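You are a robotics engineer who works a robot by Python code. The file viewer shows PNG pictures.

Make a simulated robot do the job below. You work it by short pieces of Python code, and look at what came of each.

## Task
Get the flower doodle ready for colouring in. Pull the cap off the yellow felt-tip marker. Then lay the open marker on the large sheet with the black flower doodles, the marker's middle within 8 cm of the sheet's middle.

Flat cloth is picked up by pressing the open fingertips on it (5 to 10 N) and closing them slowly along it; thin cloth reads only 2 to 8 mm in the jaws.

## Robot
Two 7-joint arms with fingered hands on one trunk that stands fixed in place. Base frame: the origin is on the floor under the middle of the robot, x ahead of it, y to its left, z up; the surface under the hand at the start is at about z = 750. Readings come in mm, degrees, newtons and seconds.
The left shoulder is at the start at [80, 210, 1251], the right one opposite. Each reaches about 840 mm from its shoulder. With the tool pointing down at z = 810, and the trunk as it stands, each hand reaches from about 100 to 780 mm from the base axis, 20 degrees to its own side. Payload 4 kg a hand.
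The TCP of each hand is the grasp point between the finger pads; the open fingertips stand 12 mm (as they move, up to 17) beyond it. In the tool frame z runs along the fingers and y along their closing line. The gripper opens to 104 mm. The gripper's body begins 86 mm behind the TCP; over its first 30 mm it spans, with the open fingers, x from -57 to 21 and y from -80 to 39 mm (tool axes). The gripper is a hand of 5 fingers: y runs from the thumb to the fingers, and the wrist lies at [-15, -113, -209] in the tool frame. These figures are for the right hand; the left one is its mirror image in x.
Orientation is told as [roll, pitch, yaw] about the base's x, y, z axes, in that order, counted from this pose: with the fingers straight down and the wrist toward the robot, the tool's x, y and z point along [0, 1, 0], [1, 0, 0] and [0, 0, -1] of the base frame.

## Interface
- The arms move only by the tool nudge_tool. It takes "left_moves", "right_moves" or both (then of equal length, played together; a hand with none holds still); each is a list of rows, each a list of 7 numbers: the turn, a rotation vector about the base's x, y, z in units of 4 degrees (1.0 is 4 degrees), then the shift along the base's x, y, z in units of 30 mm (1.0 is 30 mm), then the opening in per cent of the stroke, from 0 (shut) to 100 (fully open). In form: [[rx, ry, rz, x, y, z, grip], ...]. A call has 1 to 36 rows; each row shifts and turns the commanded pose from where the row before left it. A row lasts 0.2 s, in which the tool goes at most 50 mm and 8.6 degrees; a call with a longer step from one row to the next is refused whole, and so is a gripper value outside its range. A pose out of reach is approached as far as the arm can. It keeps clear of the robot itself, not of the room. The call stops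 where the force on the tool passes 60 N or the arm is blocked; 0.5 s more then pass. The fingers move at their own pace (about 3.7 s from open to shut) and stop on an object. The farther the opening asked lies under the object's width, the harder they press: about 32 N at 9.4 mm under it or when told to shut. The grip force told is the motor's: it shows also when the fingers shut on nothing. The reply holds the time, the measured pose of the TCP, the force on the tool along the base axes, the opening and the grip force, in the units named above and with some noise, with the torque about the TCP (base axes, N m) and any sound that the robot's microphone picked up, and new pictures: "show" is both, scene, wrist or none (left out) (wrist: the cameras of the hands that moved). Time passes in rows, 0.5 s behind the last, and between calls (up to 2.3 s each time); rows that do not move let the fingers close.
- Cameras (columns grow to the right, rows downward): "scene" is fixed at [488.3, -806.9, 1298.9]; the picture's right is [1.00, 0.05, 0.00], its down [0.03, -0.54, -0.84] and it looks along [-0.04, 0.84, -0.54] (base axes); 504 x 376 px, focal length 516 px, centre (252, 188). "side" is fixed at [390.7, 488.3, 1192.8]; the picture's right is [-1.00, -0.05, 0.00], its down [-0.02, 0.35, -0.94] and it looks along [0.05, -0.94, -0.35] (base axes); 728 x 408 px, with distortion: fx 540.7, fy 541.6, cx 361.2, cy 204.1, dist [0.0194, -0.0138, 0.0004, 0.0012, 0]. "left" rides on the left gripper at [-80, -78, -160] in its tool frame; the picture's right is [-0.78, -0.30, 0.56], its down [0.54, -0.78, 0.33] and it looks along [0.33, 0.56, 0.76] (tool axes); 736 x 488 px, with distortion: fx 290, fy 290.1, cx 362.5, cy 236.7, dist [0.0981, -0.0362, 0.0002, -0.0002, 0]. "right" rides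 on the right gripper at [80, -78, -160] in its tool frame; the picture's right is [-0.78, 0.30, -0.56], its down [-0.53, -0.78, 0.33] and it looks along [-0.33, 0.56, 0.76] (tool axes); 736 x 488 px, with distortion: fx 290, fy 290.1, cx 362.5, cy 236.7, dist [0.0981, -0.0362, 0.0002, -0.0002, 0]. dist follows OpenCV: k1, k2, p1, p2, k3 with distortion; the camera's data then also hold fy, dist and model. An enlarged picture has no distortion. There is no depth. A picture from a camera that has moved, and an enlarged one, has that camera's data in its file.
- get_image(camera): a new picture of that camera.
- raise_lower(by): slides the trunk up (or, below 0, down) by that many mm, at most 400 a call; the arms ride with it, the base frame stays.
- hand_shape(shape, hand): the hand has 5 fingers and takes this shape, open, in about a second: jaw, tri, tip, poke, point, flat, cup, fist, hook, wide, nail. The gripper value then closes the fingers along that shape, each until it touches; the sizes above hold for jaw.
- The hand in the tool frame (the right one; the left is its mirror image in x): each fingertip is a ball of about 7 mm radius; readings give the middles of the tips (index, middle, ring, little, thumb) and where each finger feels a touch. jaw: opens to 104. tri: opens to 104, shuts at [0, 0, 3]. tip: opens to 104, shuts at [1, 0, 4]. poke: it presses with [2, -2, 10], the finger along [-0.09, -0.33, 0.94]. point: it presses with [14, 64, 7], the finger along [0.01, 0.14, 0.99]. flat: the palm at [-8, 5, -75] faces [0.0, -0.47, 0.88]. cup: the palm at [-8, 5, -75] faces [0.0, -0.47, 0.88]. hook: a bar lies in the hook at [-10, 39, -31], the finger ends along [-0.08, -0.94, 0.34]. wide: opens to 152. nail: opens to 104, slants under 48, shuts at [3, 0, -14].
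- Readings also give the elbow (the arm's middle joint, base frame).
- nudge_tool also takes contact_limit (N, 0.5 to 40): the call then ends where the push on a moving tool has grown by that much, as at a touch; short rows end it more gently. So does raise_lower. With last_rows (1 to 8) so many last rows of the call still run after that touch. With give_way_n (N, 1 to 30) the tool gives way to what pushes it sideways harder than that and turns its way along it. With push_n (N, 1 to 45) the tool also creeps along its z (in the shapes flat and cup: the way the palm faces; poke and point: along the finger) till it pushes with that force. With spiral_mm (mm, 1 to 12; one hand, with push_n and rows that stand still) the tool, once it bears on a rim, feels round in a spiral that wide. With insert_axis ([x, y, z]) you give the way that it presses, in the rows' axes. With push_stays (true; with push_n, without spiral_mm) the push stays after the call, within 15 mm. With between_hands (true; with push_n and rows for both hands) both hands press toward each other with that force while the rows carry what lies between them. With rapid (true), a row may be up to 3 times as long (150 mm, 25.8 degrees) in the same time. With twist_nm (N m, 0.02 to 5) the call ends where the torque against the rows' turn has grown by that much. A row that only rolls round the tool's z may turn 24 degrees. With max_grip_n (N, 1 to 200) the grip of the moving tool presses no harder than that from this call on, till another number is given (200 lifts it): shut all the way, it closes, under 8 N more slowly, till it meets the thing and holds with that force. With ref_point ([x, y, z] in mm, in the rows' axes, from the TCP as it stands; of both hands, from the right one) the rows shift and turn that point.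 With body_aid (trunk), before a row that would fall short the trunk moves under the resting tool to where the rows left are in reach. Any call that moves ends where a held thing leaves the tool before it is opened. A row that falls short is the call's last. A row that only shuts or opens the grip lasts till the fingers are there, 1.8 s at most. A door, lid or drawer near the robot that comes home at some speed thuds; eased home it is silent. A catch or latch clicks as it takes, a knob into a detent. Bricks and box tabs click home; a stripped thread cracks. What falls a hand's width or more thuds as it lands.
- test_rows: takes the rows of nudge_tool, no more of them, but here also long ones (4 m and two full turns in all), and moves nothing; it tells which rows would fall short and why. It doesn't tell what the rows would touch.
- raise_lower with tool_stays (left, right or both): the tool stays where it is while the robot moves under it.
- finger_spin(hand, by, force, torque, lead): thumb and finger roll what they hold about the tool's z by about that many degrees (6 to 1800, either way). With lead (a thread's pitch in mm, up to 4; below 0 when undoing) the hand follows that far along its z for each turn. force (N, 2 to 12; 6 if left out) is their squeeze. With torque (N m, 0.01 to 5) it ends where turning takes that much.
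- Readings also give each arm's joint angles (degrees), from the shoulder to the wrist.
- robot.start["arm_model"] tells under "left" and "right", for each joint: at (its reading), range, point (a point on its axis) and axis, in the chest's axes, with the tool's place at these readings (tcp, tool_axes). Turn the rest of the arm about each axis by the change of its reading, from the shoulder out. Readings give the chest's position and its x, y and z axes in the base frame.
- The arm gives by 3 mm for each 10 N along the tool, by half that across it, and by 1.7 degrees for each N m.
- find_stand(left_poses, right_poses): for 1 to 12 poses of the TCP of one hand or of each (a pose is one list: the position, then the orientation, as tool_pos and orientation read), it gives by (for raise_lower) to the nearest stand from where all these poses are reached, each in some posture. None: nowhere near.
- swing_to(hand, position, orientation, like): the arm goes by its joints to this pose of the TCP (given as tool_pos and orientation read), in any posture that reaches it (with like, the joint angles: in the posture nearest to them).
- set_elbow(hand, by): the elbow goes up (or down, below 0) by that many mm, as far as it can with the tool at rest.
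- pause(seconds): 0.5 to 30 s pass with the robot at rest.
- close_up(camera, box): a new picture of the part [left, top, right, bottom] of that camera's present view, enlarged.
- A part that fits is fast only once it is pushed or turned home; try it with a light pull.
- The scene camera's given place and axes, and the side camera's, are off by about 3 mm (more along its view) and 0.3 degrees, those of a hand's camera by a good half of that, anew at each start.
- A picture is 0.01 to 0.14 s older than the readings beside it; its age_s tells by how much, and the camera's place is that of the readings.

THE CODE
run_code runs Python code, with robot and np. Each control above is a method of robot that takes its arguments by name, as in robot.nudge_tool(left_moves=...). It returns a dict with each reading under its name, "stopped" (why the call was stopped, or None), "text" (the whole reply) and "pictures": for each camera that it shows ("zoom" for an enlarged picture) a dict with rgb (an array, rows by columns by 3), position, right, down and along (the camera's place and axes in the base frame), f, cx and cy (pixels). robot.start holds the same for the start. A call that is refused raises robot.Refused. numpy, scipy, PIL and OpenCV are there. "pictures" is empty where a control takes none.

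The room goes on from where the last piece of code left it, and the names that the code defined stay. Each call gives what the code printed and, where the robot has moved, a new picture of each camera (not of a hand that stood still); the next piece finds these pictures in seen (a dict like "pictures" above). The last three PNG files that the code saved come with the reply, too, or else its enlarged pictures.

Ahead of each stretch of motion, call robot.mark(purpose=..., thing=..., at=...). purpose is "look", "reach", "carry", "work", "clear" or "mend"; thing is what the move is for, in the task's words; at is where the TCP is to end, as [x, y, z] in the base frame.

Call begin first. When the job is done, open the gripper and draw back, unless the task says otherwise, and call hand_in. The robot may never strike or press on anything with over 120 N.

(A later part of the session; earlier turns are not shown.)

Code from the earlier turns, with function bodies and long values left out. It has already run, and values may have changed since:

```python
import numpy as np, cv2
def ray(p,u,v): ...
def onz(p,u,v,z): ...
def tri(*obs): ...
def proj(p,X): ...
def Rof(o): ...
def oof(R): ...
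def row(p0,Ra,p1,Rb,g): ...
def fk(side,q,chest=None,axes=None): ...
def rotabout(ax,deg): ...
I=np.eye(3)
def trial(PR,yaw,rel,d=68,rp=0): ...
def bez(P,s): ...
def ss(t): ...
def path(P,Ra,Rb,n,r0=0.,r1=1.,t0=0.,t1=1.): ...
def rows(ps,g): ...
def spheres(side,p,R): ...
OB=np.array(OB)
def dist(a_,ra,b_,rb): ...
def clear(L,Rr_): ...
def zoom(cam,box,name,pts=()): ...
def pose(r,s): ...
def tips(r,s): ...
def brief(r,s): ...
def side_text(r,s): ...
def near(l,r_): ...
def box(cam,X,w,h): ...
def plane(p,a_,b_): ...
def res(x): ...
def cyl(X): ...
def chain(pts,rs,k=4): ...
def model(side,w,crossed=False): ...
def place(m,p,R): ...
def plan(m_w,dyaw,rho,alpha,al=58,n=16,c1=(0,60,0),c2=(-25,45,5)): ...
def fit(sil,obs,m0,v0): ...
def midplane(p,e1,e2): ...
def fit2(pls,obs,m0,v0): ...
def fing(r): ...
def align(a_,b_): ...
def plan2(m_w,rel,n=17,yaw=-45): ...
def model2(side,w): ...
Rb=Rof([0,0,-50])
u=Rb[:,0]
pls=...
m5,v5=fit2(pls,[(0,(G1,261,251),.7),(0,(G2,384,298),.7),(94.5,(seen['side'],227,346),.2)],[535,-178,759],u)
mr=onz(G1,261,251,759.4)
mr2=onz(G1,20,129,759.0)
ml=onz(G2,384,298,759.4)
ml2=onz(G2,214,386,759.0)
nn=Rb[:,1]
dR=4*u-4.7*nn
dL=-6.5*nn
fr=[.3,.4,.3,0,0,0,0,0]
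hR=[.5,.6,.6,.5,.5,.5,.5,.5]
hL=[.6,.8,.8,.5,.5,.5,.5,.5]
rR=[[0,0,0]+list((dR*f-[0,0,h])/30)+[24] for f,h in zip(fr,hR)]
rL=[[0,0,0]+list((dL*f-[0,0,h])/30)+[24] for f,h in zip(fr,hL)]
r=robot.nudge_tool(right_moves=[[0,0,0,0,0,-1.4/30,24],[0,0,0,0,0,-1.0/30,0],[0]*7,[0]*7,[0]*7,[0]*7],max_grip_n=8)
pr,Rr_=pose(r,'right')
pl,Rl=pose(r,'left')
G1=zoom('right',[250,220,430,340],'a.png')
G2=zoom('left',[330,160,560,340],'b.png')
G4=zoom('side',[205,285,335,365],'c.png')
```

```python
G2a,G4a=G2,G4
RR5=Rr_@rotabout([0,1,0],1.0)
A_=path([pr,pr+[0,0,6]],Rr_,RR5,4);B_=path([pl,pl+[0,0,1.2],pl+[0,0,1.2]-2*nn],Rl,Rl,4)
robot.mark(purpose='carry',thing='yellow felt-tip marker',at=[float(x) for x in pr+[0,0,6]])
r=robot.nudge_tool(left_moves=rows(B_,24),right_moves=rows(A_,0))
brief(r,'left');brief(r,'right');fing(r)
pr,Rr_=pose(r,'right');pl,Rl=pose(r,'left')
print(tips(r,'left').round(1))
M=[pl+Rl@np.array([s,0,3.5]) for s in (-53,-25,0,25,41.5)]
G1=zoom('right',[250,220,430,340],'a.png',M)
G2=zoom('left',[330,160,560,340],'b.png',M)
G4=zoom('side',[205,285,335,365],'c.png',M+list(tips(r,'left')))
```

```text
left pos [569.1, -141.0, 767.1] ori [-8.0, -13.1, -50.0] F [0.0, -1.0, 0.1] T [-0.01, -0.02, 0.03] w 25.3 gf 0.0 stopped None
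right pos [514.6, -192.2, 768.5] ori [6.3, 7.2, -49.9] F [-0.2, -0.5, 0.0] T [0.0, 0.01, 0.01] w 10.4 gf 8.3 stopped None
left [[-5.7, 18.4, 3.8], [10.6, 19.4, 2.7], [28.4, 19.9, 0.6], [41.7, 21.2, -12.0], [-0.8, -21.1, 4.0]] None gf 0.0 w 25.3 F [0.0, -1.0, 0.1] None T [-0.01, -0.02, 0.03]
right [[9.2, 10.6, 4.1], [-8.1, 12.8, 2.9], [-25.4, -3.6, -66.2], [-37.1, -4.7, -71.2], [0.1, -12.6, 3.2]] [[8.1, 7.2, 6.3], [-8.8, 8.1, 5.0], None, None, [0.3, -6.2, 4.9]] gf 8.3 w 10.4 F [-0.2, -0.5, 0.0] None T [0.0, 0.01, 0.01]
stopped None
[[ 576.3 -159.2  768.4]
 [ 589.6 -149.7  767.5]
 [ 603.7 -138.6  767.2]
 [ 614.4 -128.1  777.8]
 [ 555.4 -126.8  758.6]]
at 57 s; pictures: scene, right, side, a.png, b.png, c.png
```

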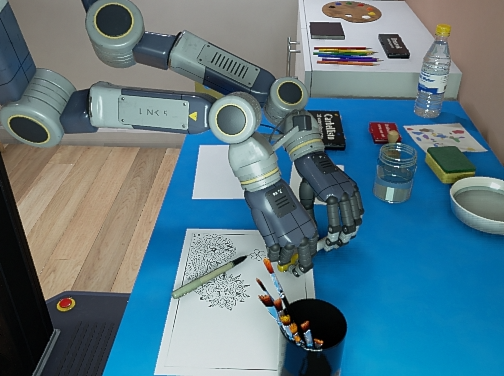

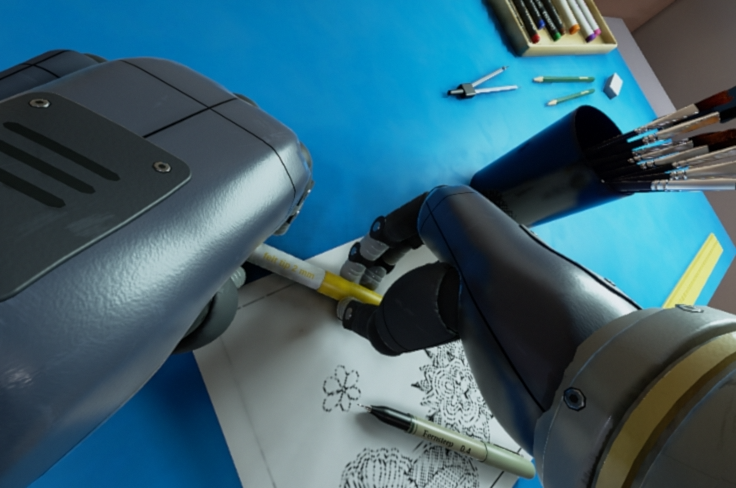

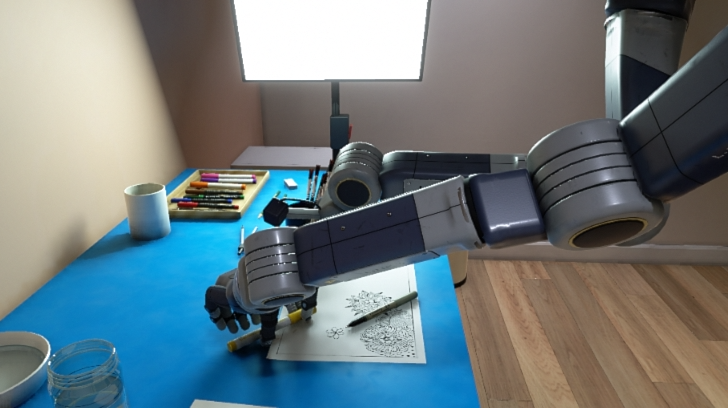

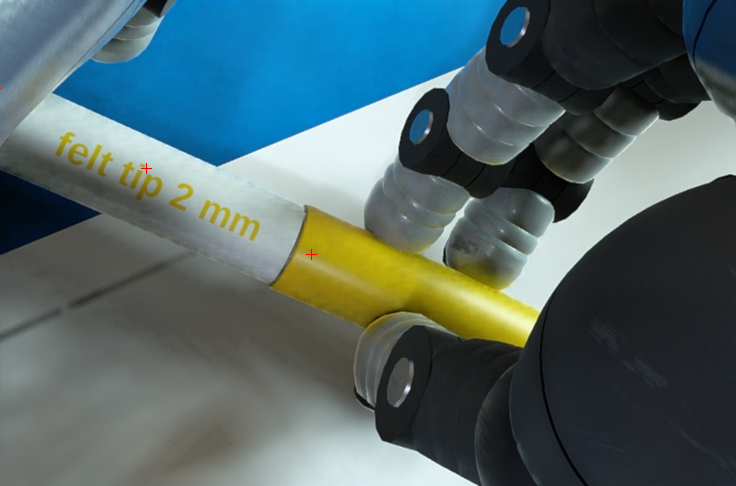

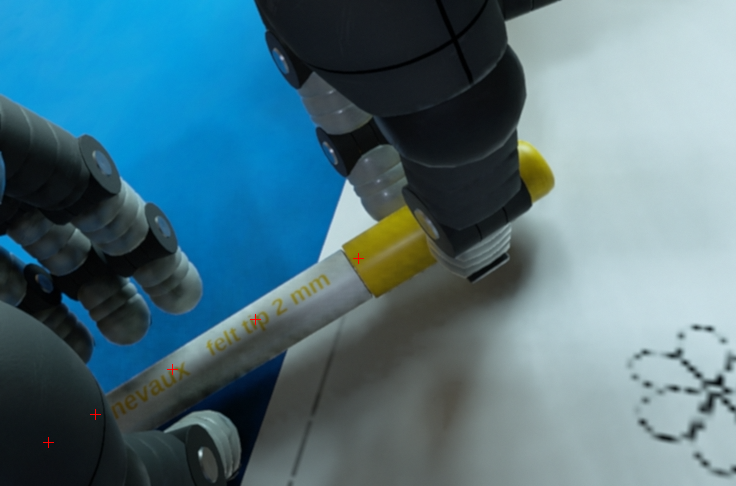

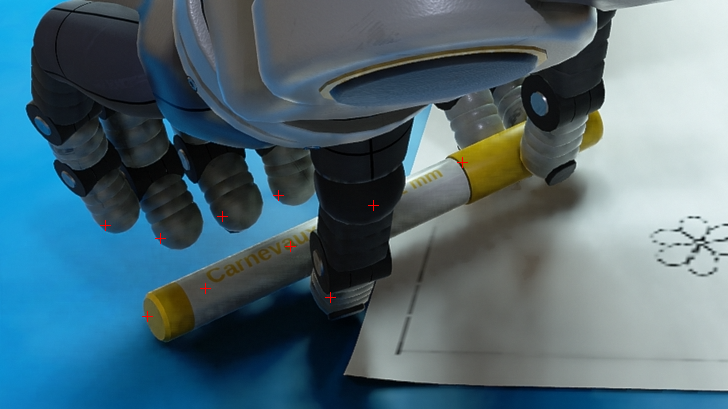

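```python
robot.mark(purpose='reach',thing='yellow felt-tip marker',at=[float(x) for x in pl])
r=robot.nudge_tool(left_moves=[[0]*7,[0]*7],max_grip_n=8)
brief(r,'left');brief(r,'right');fing(r)
pr,Rr_=pose(r,'right');pl,Rl=pose(r,'left')
G1=zoom('right',[250,220,430,340],'a.png',M)
G2=zoom('left',[330,160,560,340],'b.png',M)
G4=zoom('side',[205,285,335,365],'c.png')
```

```text
left pos [569.2, -141.0, 767.4] ori [-8.0, -13.1, -50.0] F [0.1, -0.4, 0.2] T [0.01, -0.05, -0.01] w 4.4 gf 4.5 stopped None
right pos [514.6, -192.0, 768.4] ori [6.3, 7.2, -49.9] F [0.6, -0.7, 0.0] T [0.03, 0.04, -0.03] w 10.3 gf 7.5 stopped None
left [[-6.2, 8.7, 3.8], [10.3, 8.9, 4.1], [28.7, 7.1, -0.5], [43.3, 6.3, -12.1], [0.1, -12.4, 3.4]] [[-5.3, 5.2, 7.6], [10.8, 3.6, 5.4], [28.3, 2.6, 3.3], None, [0.8, -6.8, 5.2]] gf 4.5 w 4.4 F [0.1, -0.4, 0.2] [-0.03, -0.07, 0.02] T [0.01, -0.05, -0.01]
right [[9.1, 12.4, 4.2], [-8.1, 12.8, 2.9], [-25.4, -3.6, -66.2], [-37.1, -4.7, -71.2], [-0.6, -11.6, 3.2]] [[7.8, 6.3, 5.8], [-8.8, 9.4, 5.2], None, None, [0.1, -6.3, 4.7]] gf 7.5 w 10.3 F [0.6, -0.7, 0.0] [0.01, -0.21, -0.33] T [0.03, 0.04, -0.03]
stopped None
at 59 s; pictures: scene, left, side, a.png, b.png, c.png
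```

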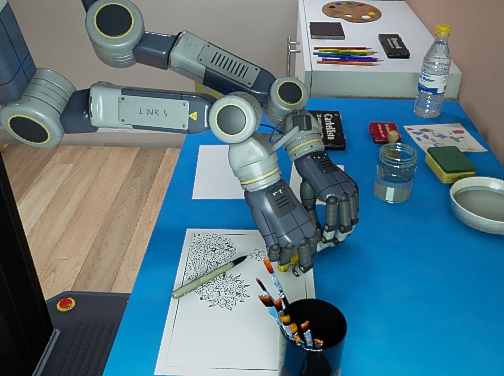

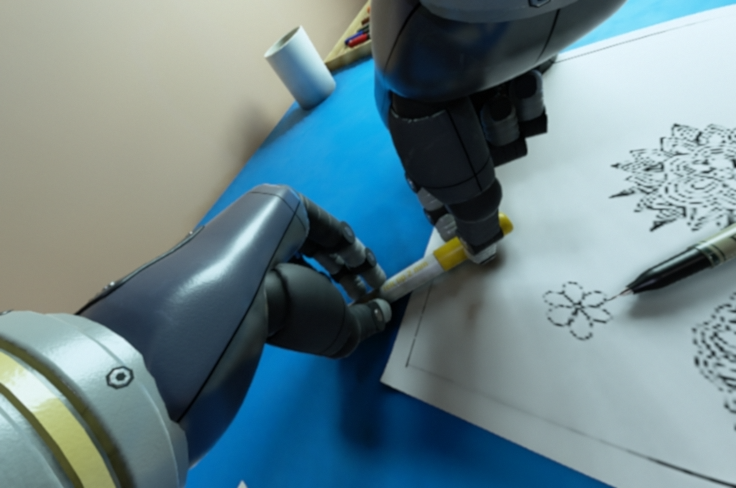

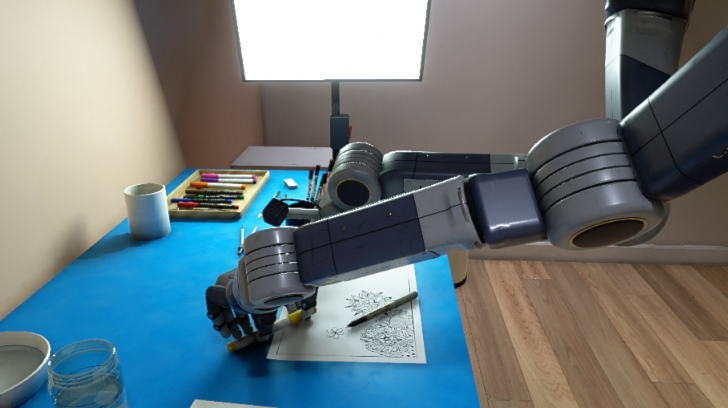

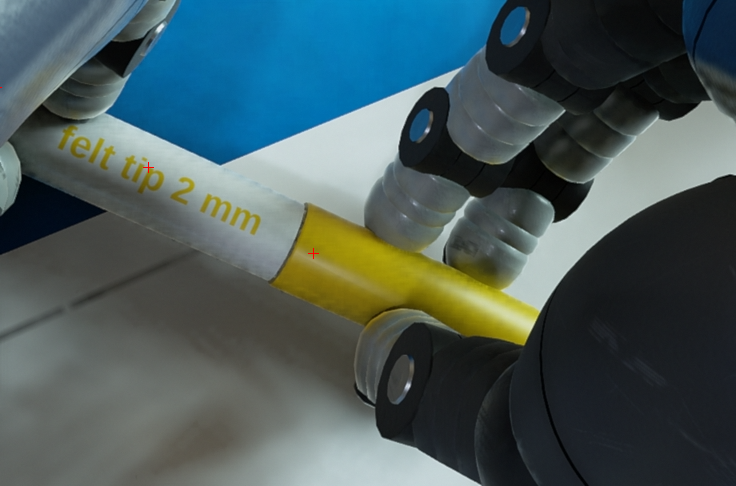

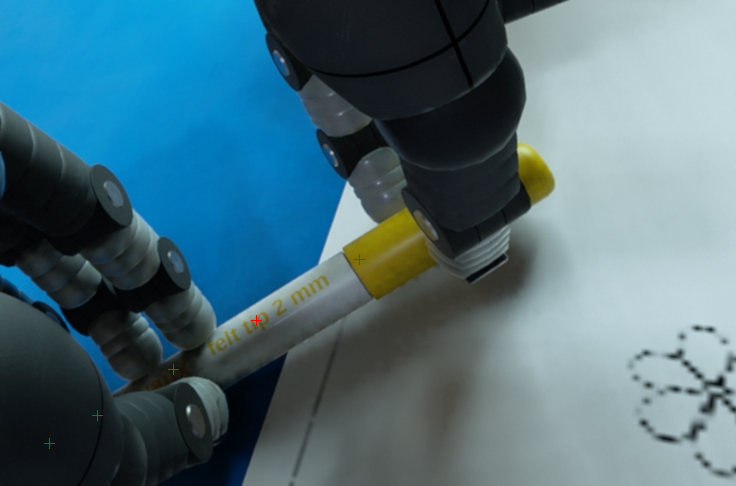

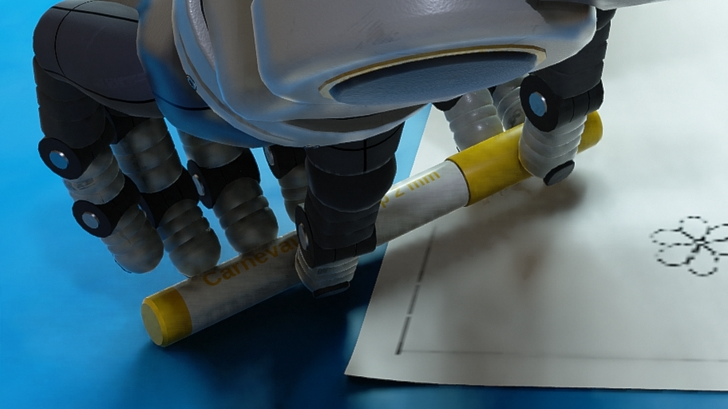

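```python
robot.mark(purpose='mend',thing='yellow felt-tip marker',at=[float(x) for x in pr+[0,0,4]])
up=lambda h,g:[0,0,0,0,0,h/30,g]
r=robot.nudge_tool(left_moves=[up(0,17)]*6+[up(0,0)]*2,right_moves=[up(0,0),up(1.2,0),up(1.8,0),up(1.2,0),up(0,0),up(0,0),up(0,0),up(0,0)],max_grip_n=8)
brief(r,'left');brief(r,'right');fing(r)
pr,Rr_=pose(r,'right');pl,Rl=pose(r,'left')
G1=zoom('right',[250,220,430,340],'a.png',M)
G2=zoom('left',[330,160,560,340],'b.png',M)
G4=zoom('side',[205,285,335,365],'c.png')
```

```text
left pos [569.1, -141.0, 767.0] ori [-7.8, -13.1, -50.1] F [0.5, 0.8, 0.1] T [0.04, -0.01, -0.02] w 8.4 gf 7.9 stopped None
right pos [515.6, -192.5, 771.4] ori [6.3, 7.2, -49.9] F [1.2, -0.9, 0.0] T [-0.02, -0.01, -0.01] w 10.3 gf 8.1 stopped None
left [[-6.5, 10.7, 3.8], [11.1, 11.6, 2.2], [28.0, 9.4, 0.1], [42.9, 7.8, -11.6], [1.0, -12.6, 2.2]] [[-5.8, 5.3, 5.6], [11.8, 4.6, 3.1], [26.9, 3.8, 1.0], None, [1.8, -7.9, 4.5]] gf 7.9 w 8.4 F [0.5, 0.8, 0.1] [-0.12, 0.18, 0.09] T [0.04, -0.01, -0.02]
right [[9.0, 11.5, 3.8], [-8.1, 12.8, 2.9], [-25.4, -3.6, -66.2], [-37.1, -4.7, -71.2], [-0.6, -11.6, 3.2]] [[7.7, 7.2, 5.5], [-8.7, 8.3, 4.9], None, None, [0.3, -6.0, 4.8]] gf 8.1 w 10.3 F [1.2, -0.9, 0.0] [0.08, -0.26, -0.28] T [-0.02, -0.01, -0.01]
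stopped None
at 62 s; pictures: scene, right, left, side, a.png, b.png, c.png
```

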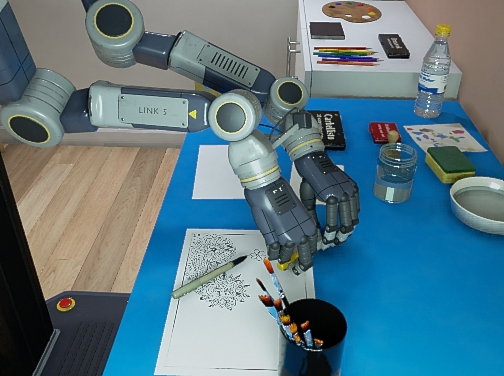

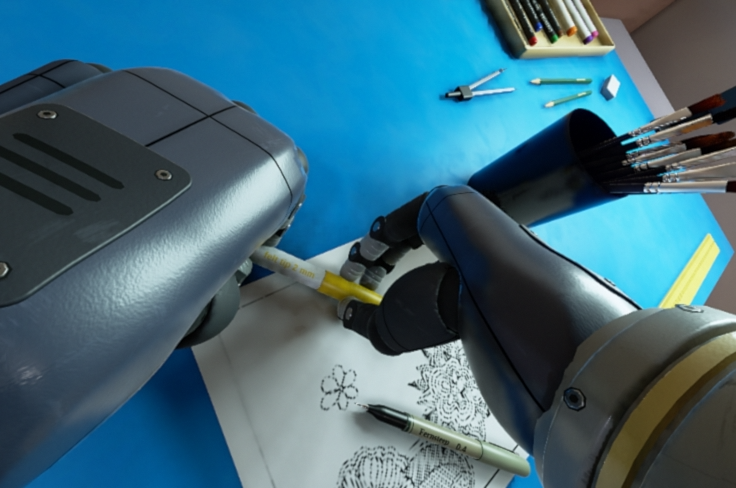

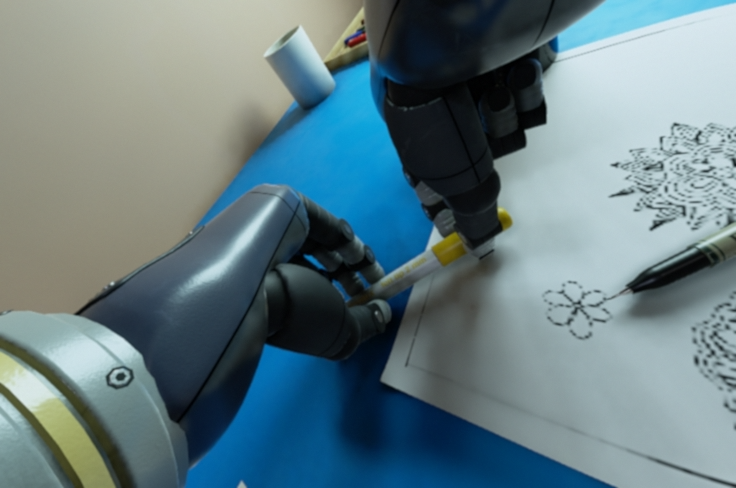

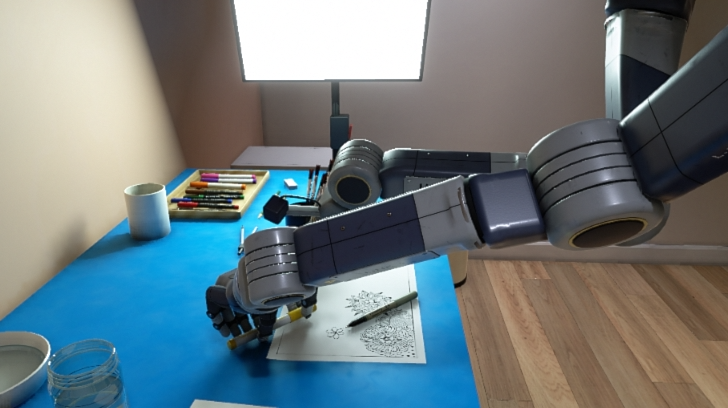

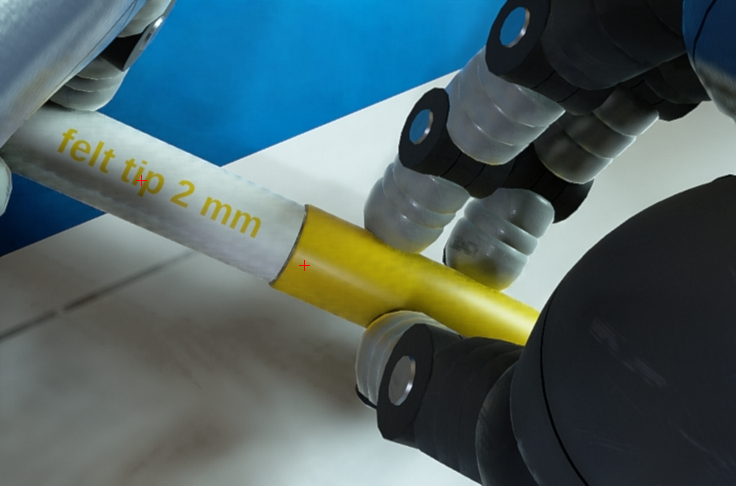

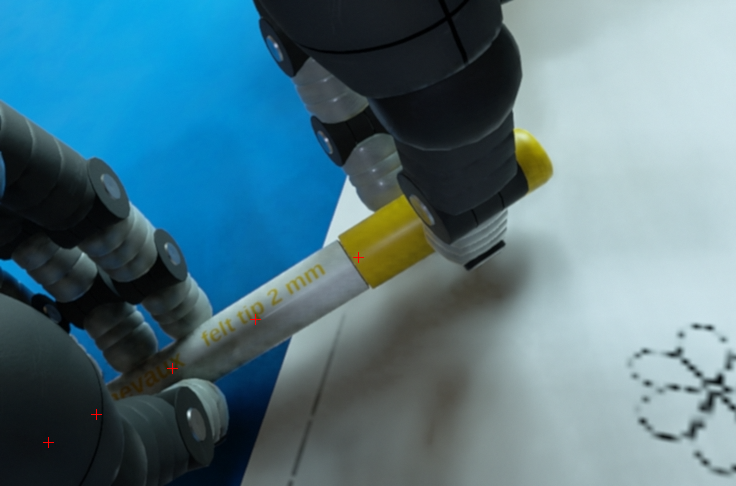

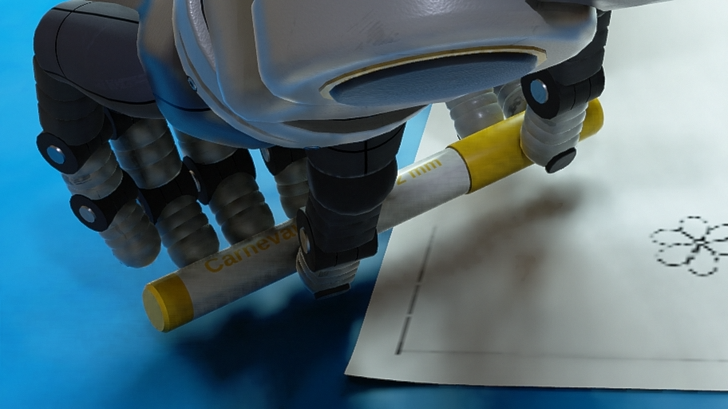

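```python
robot.mark(purpose='mend',thing='cap of the yellow felt-tip marker',at=[float(x) for x in pr-[0,0,3]])
zt=Rr_[:,2]
dn_=lambda h,g:[0,0,0]+list(zt*h/30)+[g]
r=robot.nudge_tool(right_moves=[dn_(0,19),dn_(1.0,19),dn_(1.4,19),dn_(1.0,19),dn_(0,19),dn_(0,19),dn_(0,0),dn_(0,0)],max_grip_n=8)
brief(r,'left');brief(r,'right');fing(r)
pr,Rr_=pose(r,'right');pl,Rl=pose(r,'left')
G1=zoom('right',[250,220,430,340],'a.png')
G2=zoom('left',[330,160,560,340],'b.png')
G4=zoom('side',[205,285,335,365],'c.png')
```

```text
left pos [569.1, -141.0, 767.1] ori [-7.9, -13.1, -50.1] F [0.5, -0.7, 0.0] T [0.03, -0.03, 0.0] w 7.5 gf 8.4 stopped None
right pos [515.2, -191.2, 769.6] ori [6.3, 7.2, -49.9] F [0.4, -0.6, 0.2] T [0.03, -0.01, 0.02] w 9.9 gf 7.8 stopped None
left [[-6.5, 10.7, 3.8], [10.9, 11.7, 4.6], [27.8, 10.5, -1.0], [42.9, 7.8, -11.6], [-0.6, -12.0, 3.4]] [[-6.7, 7.1, 4.5], [11.6, 6.6, 4.9], [27.2, 3.8, 0.5], None, [0.4, -6.2, 4.5]] gf 8.4 w 7.5 F [0.5, -0.7, 0.0] [-0.19, 0.01, 0.07] T [0.03, -0.03, 0.0]
right [[9.1, 12.7, 3.5], [-8.8, 13.5, 3.2], [-25.8, -7.0, -61.5], [-35.6, -7.7, -68.1], [0.3, -13.1, 2.7]] [[8.5, 7.7, 4.8], [-9.2, 7.9, 2.6], None, None, [-0.3, -6.4, 2.6]] gf 7.8 w 9.9 F [0.4, -0.6, 0.2] [0.33, -0.09, -0.07] T [0.03, -0.01, 0.02]
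stopped None
at 65 s; pictures: scene, side, a.png, b.png, c.png
```

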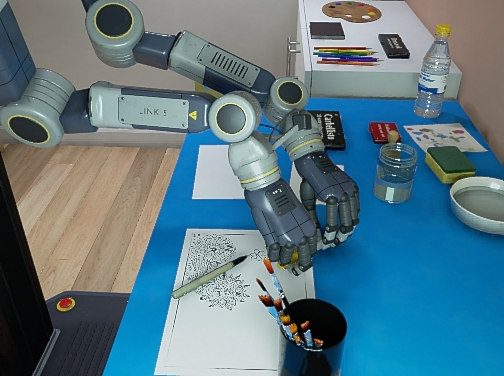

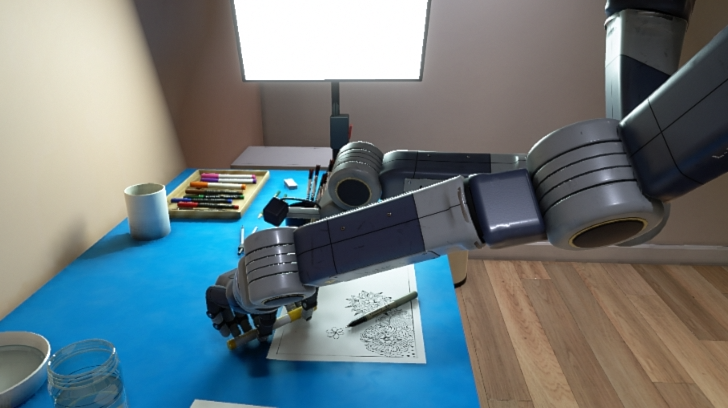

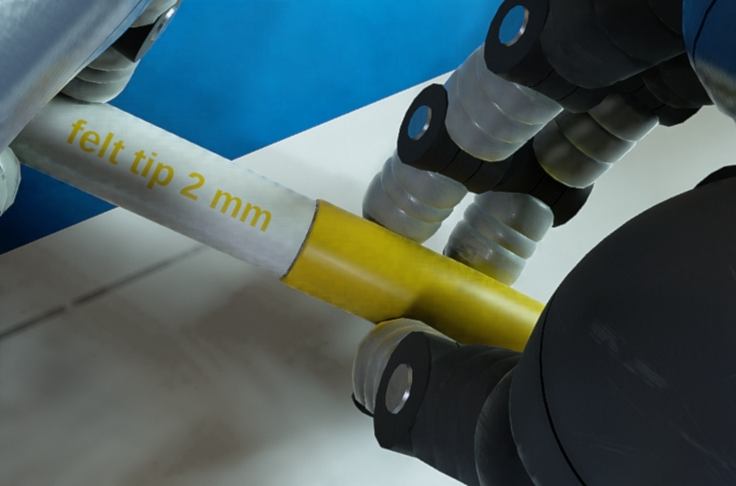

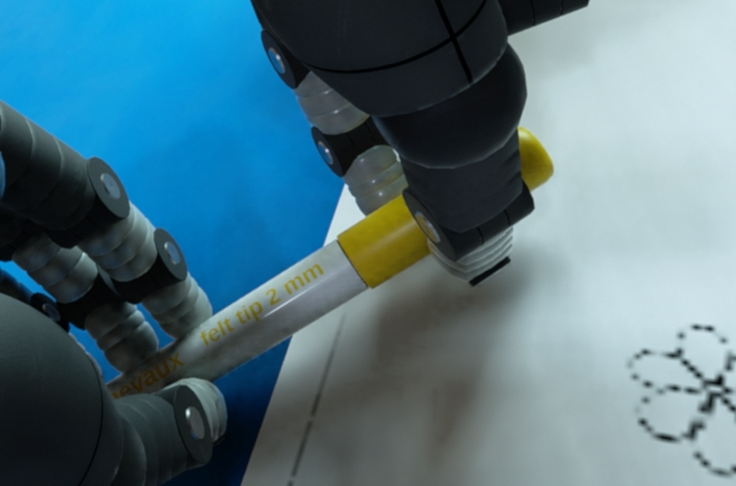

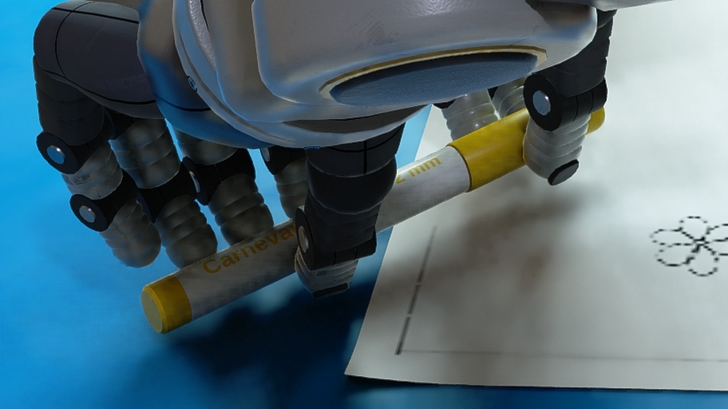

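```python
cR=pr+Rr_@np.array([0,0,3.2]);cL=pl+Rl@np.array([0,-.5,5])
ax=(cL-cR)/np.linalg.norm(cL-cR);print(ax,np.linalg.norm(cL-cR))
robot.mark(purpose='work',thing='cap of the yellow felt-tip marker',at=[float(x) for x in pr-ax*25])
r=robot.nudge_tool(left_moves=[[0]*7]*2,right_moves=[[0]*7]*2,max_grip_n=16)
fing(r)
pr,Rr_=pose(r,'right');pl,Rl=pose(r,'left')
print(robot.test_rows(left_moves=[row(pl,I,pl+ax*30,I,0)],right_moves=[row(pr,I,pr-ax*30,I,0)])['text'])
G1=zoom('right',[250,220,430,340],'a.png')
G2=zoom('left',[330,160,560,340],'b.png')
G4=zoom('side',[205,285,335,365],'c.png')
```

```text
[ 0.73961378  0.67044994 -0.05889268] 72.69822775464067
left [[-7.3, 11.2, 4.2], [10.9, 11.7, 4.6], [28.1, 8.8, -0.1], [42.7, 6.9, -12.7], [-0.6, -12.0, 3.4]] [[-7.2, 6.5, 4.0], [10.2, 5.8, 4.8], [27.3, 4.0, 1.1], None, [0.9, -7.0, 5.7]] gf 16.0 w 6.4 F [0.3, -0.2, -0.6] [-0.08, 0.16, 0.01] T [0.0, 0.0, 0.01]
right [[9.1, 12.7, 3.5], [-8.8, 13.5, 3.2], [-24.9, -4.4, -65.6], [-37.4, -5.7, -69.8], [0.1, -12.1, 2.7]] [[9.2, 7.6, 5.0], [-9.4, 8.0, 3.4], None, None, [0.4, -6.9, 3.6]] gf 16.1 w 9.2 F [-0.2, -0.3, 0.6] [0.31, -0.58, 0.14] T [0.01, -0.03, -0.04]
stopped None
every row is in reach
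left fingertips at the last pose, as now bent (base frame): [[592.0, -134.0, 766.0], [606.0, -123.0, 763.0], [617.0, -110.0, 764.0], [627.0, -97.0, 774.0], [583.0, -113.0, 761.0]]
right fingertips at the last pose, as now bent (base frame): [[507.0, -214.0, 766.0], [494.0, -226.0, 764.0], [470.0, -234.0, 833.0], [460.0, -242.0, 837.0], [485.0, -202.0, 769.0]]
at 66 s; pictures: scene, side, a.png, b.png, c.png
```

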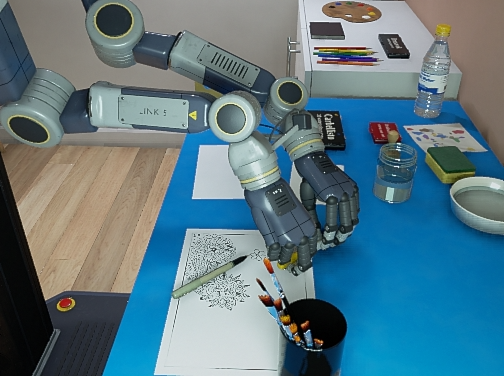

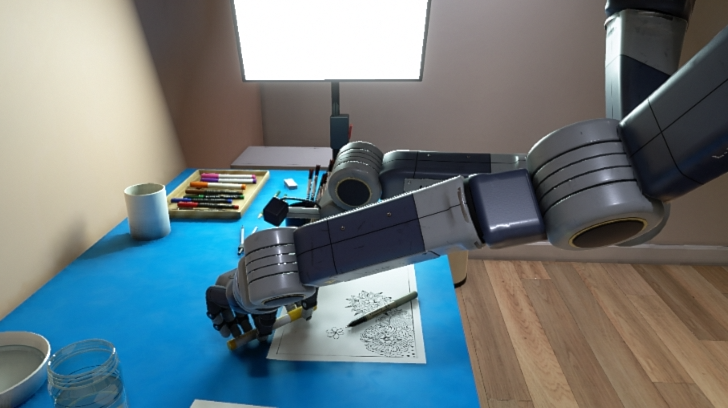

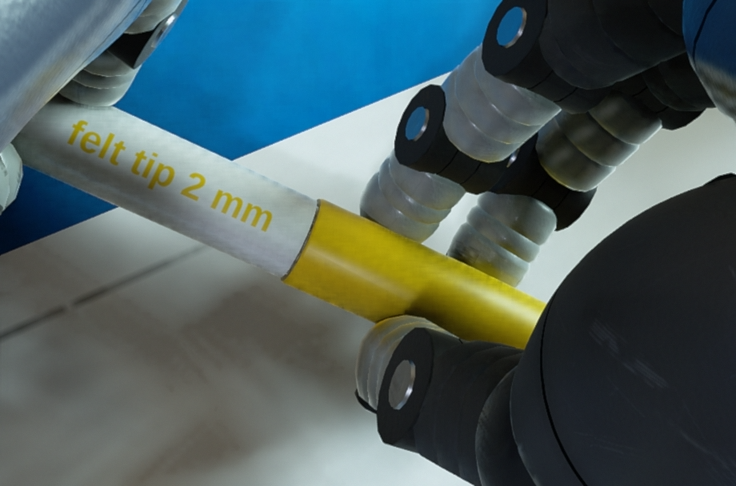

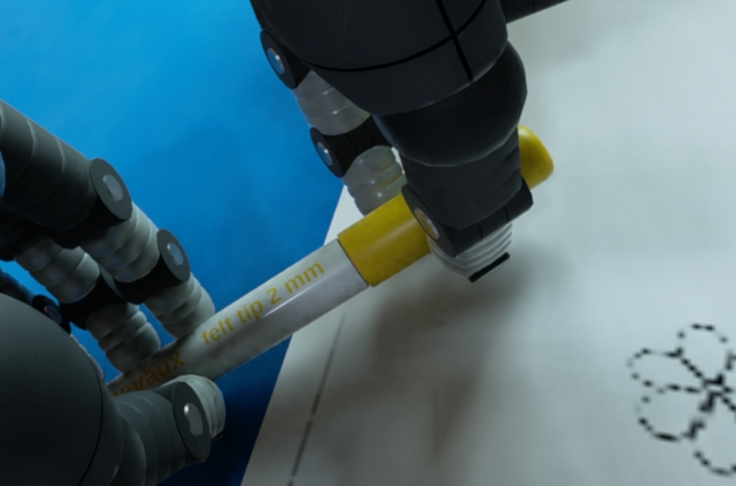

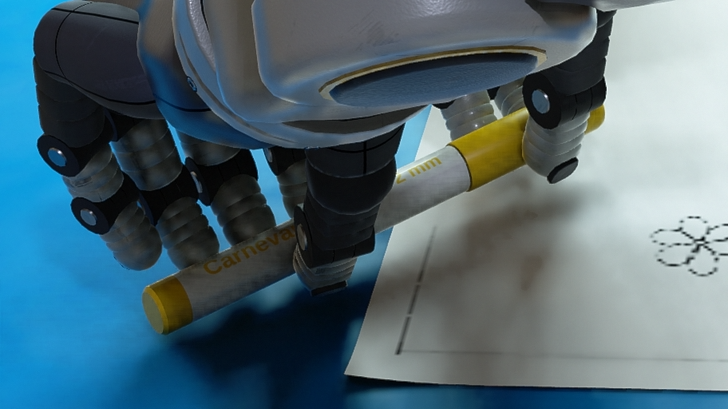

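```python
ax=np.array([.74,.671,-.04]);ax/=np.linalg.norm(ax)
mv=lambda d,g=0:[0,0,0]+[float(x) for x in np.array(d)/30]+[g]
r=robot.nudge_tool(right_moves=[mv(-ax*s) for s in (1.5,2.5,3,3,2)])
brief(r,'left');brief(r,'right');fing(r);print([l for l in r['text'].split('\n') if 'sound' in l or 'heard' in l])
pr,Rr_=pose(r,'right');pl,Rl=pose(r,'left')
G1=zoom('right',[230,210,430,340],'a.png')
G2=zoom('left',[330,160,560,340],'b.png')
G4=zoom('side',[205,285,335,365],'c.png')
```

```text
left pos [569.1, -141.0, 767.0] ori [-7.9, -13.0, -50.2] F [-0.9, 0.5, -0.2] T [0.0, -0.06, -0.06] w 6.0 gf 15.8 stopped None
right pos [506.3, -199.3, 768.7] ori [6.3, 7.2, -49.9] F [1.0, 0.2, 0.2] T [-0.02, 0.01, -0.06] w 10.0 gf 15.7 stopped None
left [[-7.3, 11.2, 4.2], [10.9, 11.7, 4.6], [28.1, 8.8, -0.1], [42.7, 6.9, -12.7], [-0.6, -12.0, 3.4]] [[-6.0, 6.2, 4.1], [10.9, 5.6, 4.8], [27.5, 3.9, 0.5], None, [1.9, -7.3, 4.9]] gf 15.8 w 6.0 F [-0.9, 0.5, -0.2] None T [0.0, -0.06, -0.06]
right [[9.1, 12.7, 3.5], [-8.8, 13.5, 3.2], [-24.9, -4.4, -65.6], [-37.4, -5.7, -69.8], [-0.8, -12.7, 2.9]] [[7.8, 8.0, 4.8], [-9.2, 8.2, 2.9], None, None, [-1.2, -6.6, 3.2]] gf 15.7 w 10.0 F [1.0, 0.2, 0.2] None T [-0.02, 0.01, -0.06]
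stopped None
['heard: pop']
at 68 s; pictures: scene, right, side, a.png, b.png, c.png
```

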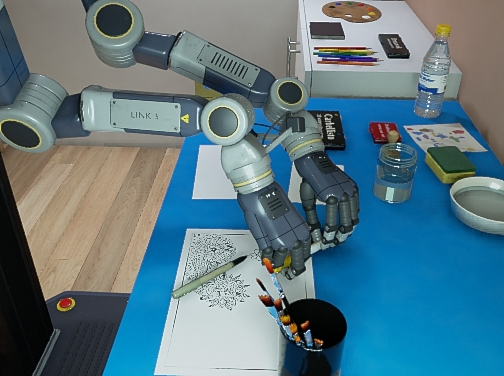

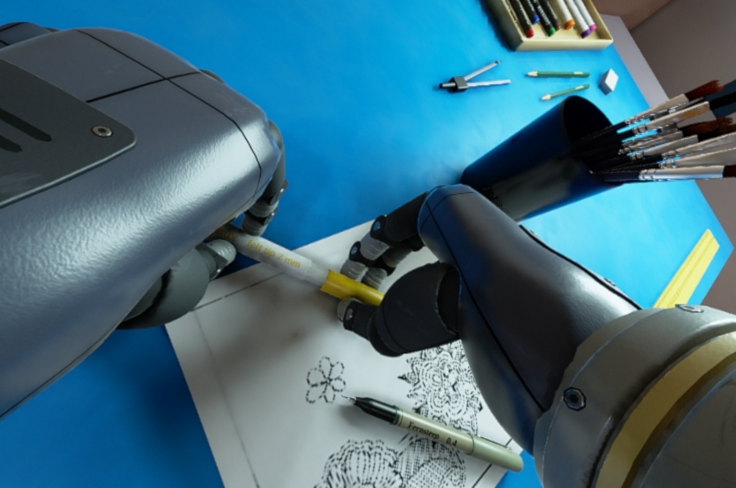

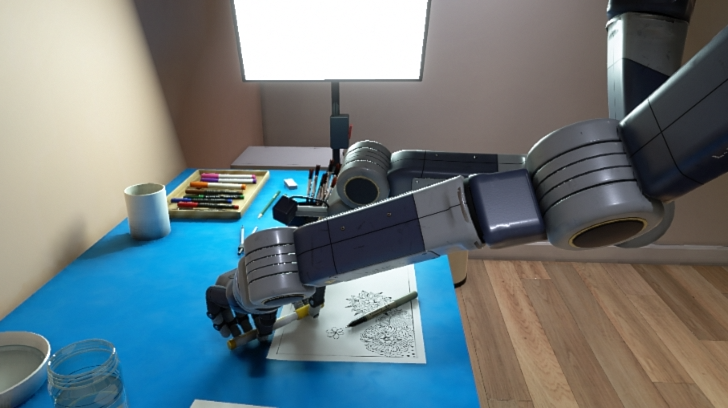

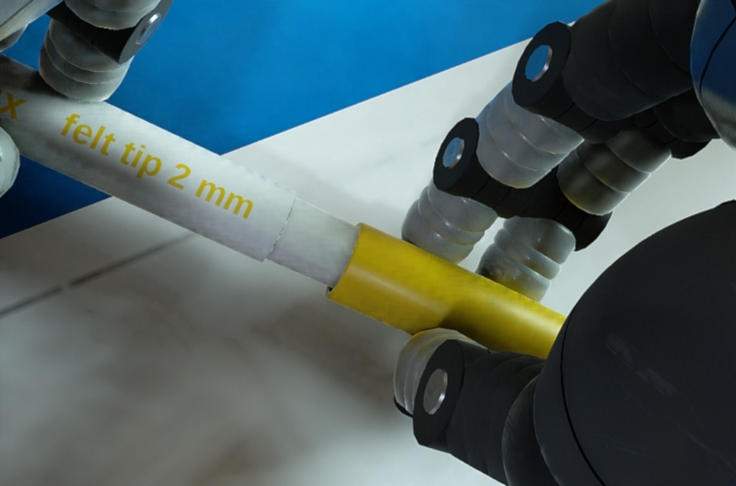

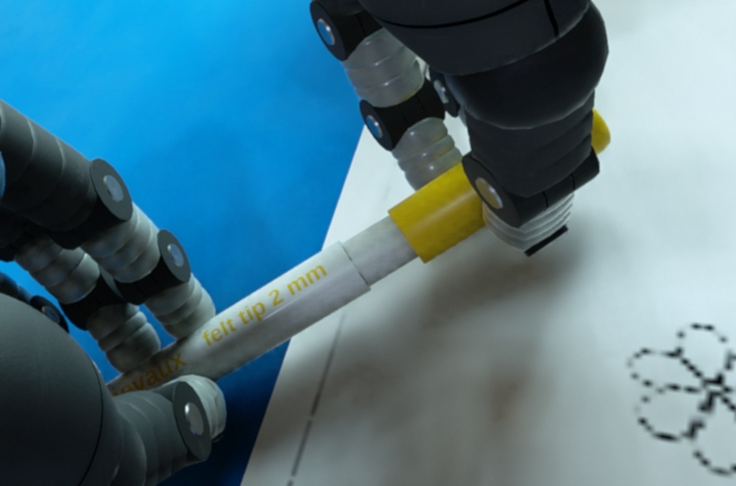

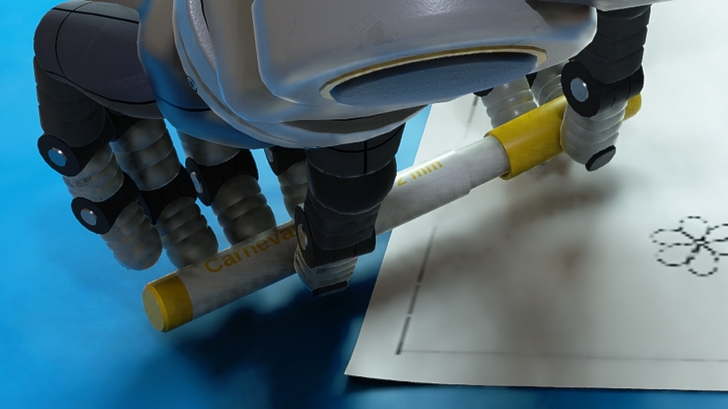

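```python
robot.mark(purpose='work',thing='cap of the yellow felt-tip marker',at=[float(x) for x in pr-ax*38+[0,0,1]])
st=(2,5,7,8,8,5,3)
r=robot.nudge_tool(right_moves=[mv(-ax*s+[0,0,s/38]) for s in st],left_moves=[[0]*7]*len(st),max_grip_n=8)
print(r['text'])
pr,Rr_=pose(r,'right');pl,Rl=pose(r,'left')
G1=zoom('right',[130,170,430,370],'a.png')
G2=zoom('left',[330,130,620,340],'b.png')
G4=zoom('side',[205,265,365,365],'c.png')
```

```text
clock: 69.7
left_tool_pos: [569.3, -141.0, 767.2]
left_orientation: [-7.9, -13.0, -50.2]
left_contact_force: [0.3, -0.4, 0.3]
left_torque: [-0.02, 0.0, -0.01]
left_gripper_width: 6.0
left_grip_force: 8.1
left_shape: jaw
left_fingertips: [[-6.5, 10.4, 4.3], [10.9, 11.7, 4.6], [28.7, 10.1, 0.2], [42.7, 6.9, -12.7], [-0.6, -12.0, 3.4]]
left_touch: [[-6.4, 6.1, 5.1], [10.6, 4.9, 4.5], [27.1, 3.4, 1.0], -, [0.6, -7.6, 5.3]]
left_joint angles: [-46.2, 47.8, 68.1, 36.4, 8.0, -44.4, -72.3]
left_elbow: [217.8, 43.2, 1043.0]
right_tool_pos: [478.7, -224.7, 771.4]
right_orientation: [6.3, 7.2, -49.9]
right_contact_force: [0.2, 0.7, 0.1]
right_torque: [0.0, -0.05, -0.01]
right_gripper_width: 10.3
right_grip_force: 8.2
right_shape: tri
right_fingertips: [[9.1, 12.7, 3.5], [-8.9, 11.4, 4.2], [-24.9, -4.4, -65.6], [-37.4, -5.7, -69.8], [-1.0, -12.9, 2.7]]
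right_touch: [[8.1, 6.6, 5.2], [-9.6, 8.3, 3.0], -, -, [0.5, -7.5, 4.2]]
right_joint angles: [-60.9, 13.5, 67.0, 87.6, -30.1, -67.8, 49.2]
right_elbow: [93.2, -146.1, 956.5]
left joints allow a turn about the tool's z of: [30.0, -40.0]
right joints allow a turn about the tool's z of: [50.0, -210.0]
trunk travel left (down, up): [-626.0, 214.0]
chest position: [3.7, -1.7, 1251.4]
chest axes: [[1.0, 0.0, -0.0024], [0.0, 1.0, 0.0007], [0.0024, -0.0007, 1.0]]
at 70 s; pictures: scene, right, side, a.png, b.png, c.png
```

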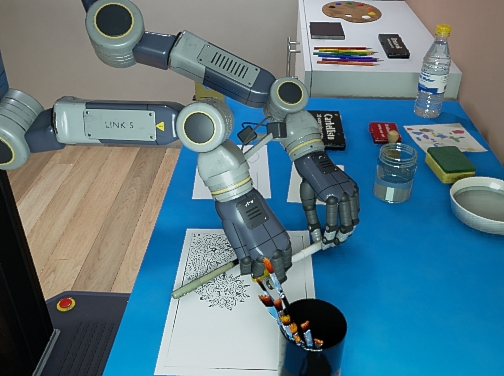

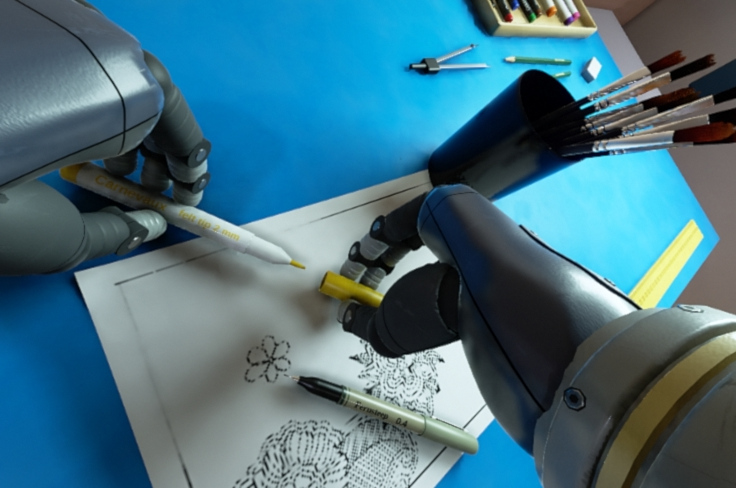

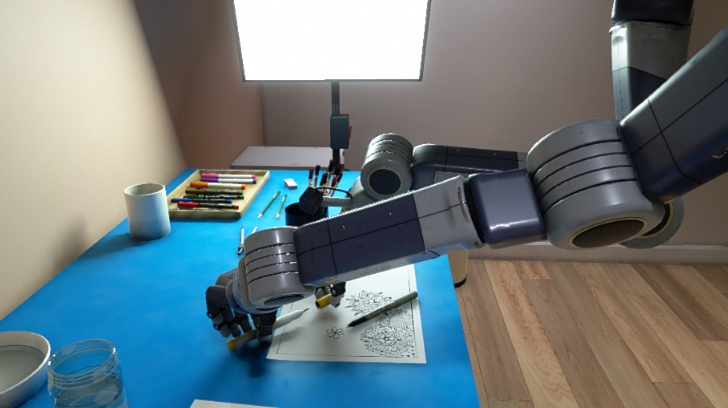

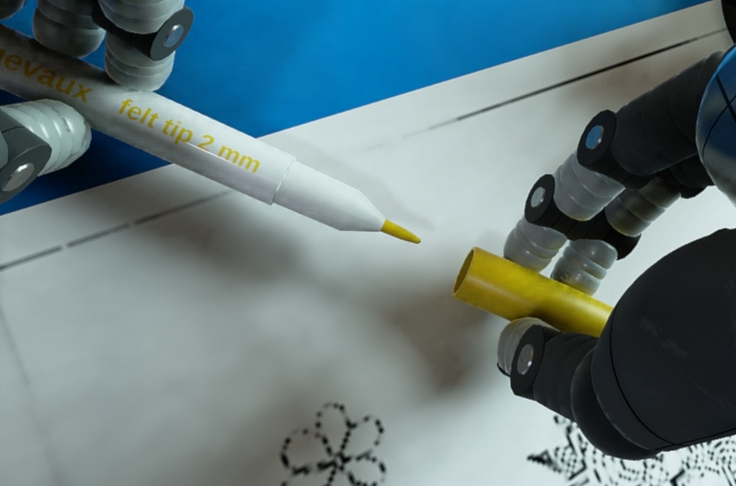

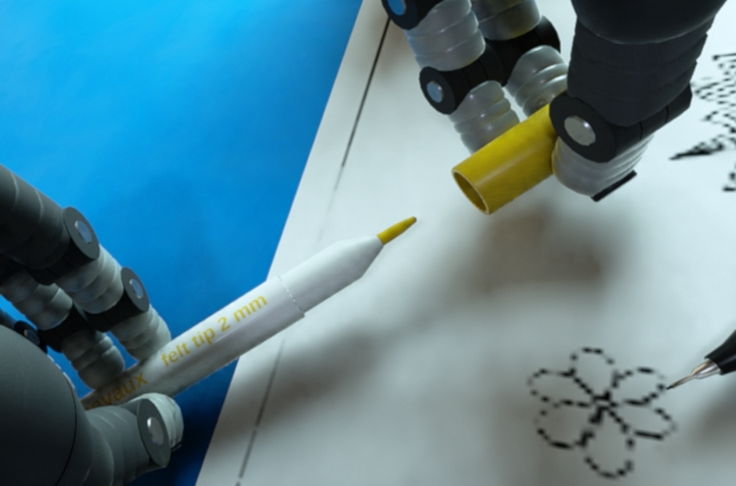

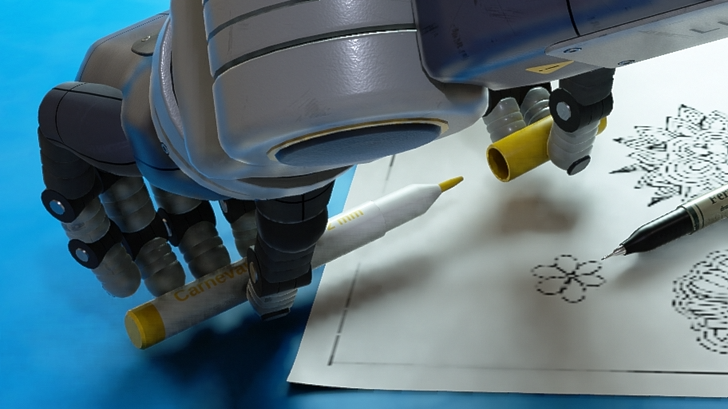

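```python
tipw=tri((G1,420,241),(G2,415,219));tailw=tri((G4,133,329),(seen['right'],61,174));shw=tri((G1,284,181),(G2,291,296));print(tipw,shw,tailw,np.linalg.norm(tipw[0]-tailw[0]))
vL=Rl.T@(tailw[0]-tipw[0]);vL/=np.linalg.norm(vL);midL=Rl.T@((tailw[0]+tipw[0])/2-pl);print('in left',vL,midL,'cap dir in right',Rr_.T@ax)
print('fineliner tip',tri((G2,669,387),(seen['right'],285,374)))
PC=np.array([583,-255,768.]);RC=Rof([7,0,-68])
n=10
A_=path([pr,pr+[15,-25,30],PC+[-10,0,30],PC],Rr_,RC,n)
print('hand-hand',[round(dist(*place(model2('left',8),pl,Rl),*place(model2('right',24),*x))) for x in A_])
MKW=np.array([list(tipw[0]*(1-t)+tailw[0]*t)+[2 if t<.1 else 7] for t in np.linspace(0,1,25)])
CAP=np.array([[s,0,3.5,9] for s in (-20,-10,0,12)],float)
print('cap-marker',[round(dist(MKW[:,:3],MKW[:,3],*place(CAP,*x))) for x in A_])
print('obst',[round(dist(*place(model2('right',24),*x),OB[:,:3]+[-3,4,0],OB[:,3])) for x in A_])
PRE=np.array([400,-335,1010.]);RRE=Rof([0,0,-15])
RLP=Rof([-5,-2,-50]);PLP=np.array([487,-219,769.])
n2=20
A2=path([PC,PC+[0,5,130],[490,-255,1010],PRE],RC,RRE,n2,r0=.1,r1=.8,t1=.8);B2=path([pl,pl+[-10,-10,30],PLP+[10,10,30],PLP],Rl,RLP,n2,t0=.45,r0=.45)
print('hand-hand',[round(dist(*place(model2('left',8),*b_),*place(model2('right',30),*a_))) for a_,b_ in zip(A2,B2)])
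print('obst',[round(dist(*place(model2('right',60),*x),OB[:,:3]+[-3,4,0],OB[:,3])) for x in A2],round(dist(*place(model2('left',30),PLP,RLP),OB[:,:3],OB[:,3])))
print(robot.test_rows(right_moves=rows(A_,0)+rows(A2,30),left_moves=[[0]*7]*n+rows(B2,0))['text'])
```

```text
(array([ 504.8, -201.2,  767.3]), [0.2, 0.2]) (array([ 531.5, -175.7,  765.7]), [0.4, 0.4]) (array([ 595.6, -108.8,  764.8]), [2.3, 2.3]) 129.5710229951126
in left [ 0.98494133 -0.10110303 -0.14024533] [-23.30287879  -1.69114041   4.03092847] cap dir in right [ 0.98763812 -0.03131751  0.15359085]
fineliner tip (array([ 452.1, -169.4,  756.3]), [0.1, 0.1])
hand-hand [32, 35, 44, 57, 59, 56, 52, 48, 43, 41, 40]
cap-marker [12, 13, 16, 23, 35, 48, 58, 65, 69, 71, 72]
obst [68, 66, 61, 52, 42, 34, 32, 33, 36, 37, 37]
hand-hand [39, 39, 38, 40, 49, 61, 80, 103, 131, 142, 155, 166, 173, 174, 168, 158, 144, 132, 125, 122, 121]
obst [30, 31, 31, 31, 32, 39, 49, 58, 52, 54, 59, 64, 70, 74, 78, 80, 81, 81, 81, 81, 81] 97
every row is in reach
left fingertips at the last pose, as now bent (base frame): [[488.0, -231.0, 767.0], [501.0, -221.0, 765.0], [513.0, -209.0, 768.0], [523.0, -196.0, 778.0], [477.0, -210.0, 766.0]]
right fingertips at the last pose, as now bent (base frame): [[413.0, -330.0, 1007.0], [408.0, -347.0, 1007.0], [388.0, -358.0, 1076.0], [383.0, -369.0, 1081.0], [386.0, -333.0, 1008.0]]
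at 70 s; pictures: scene, side
```

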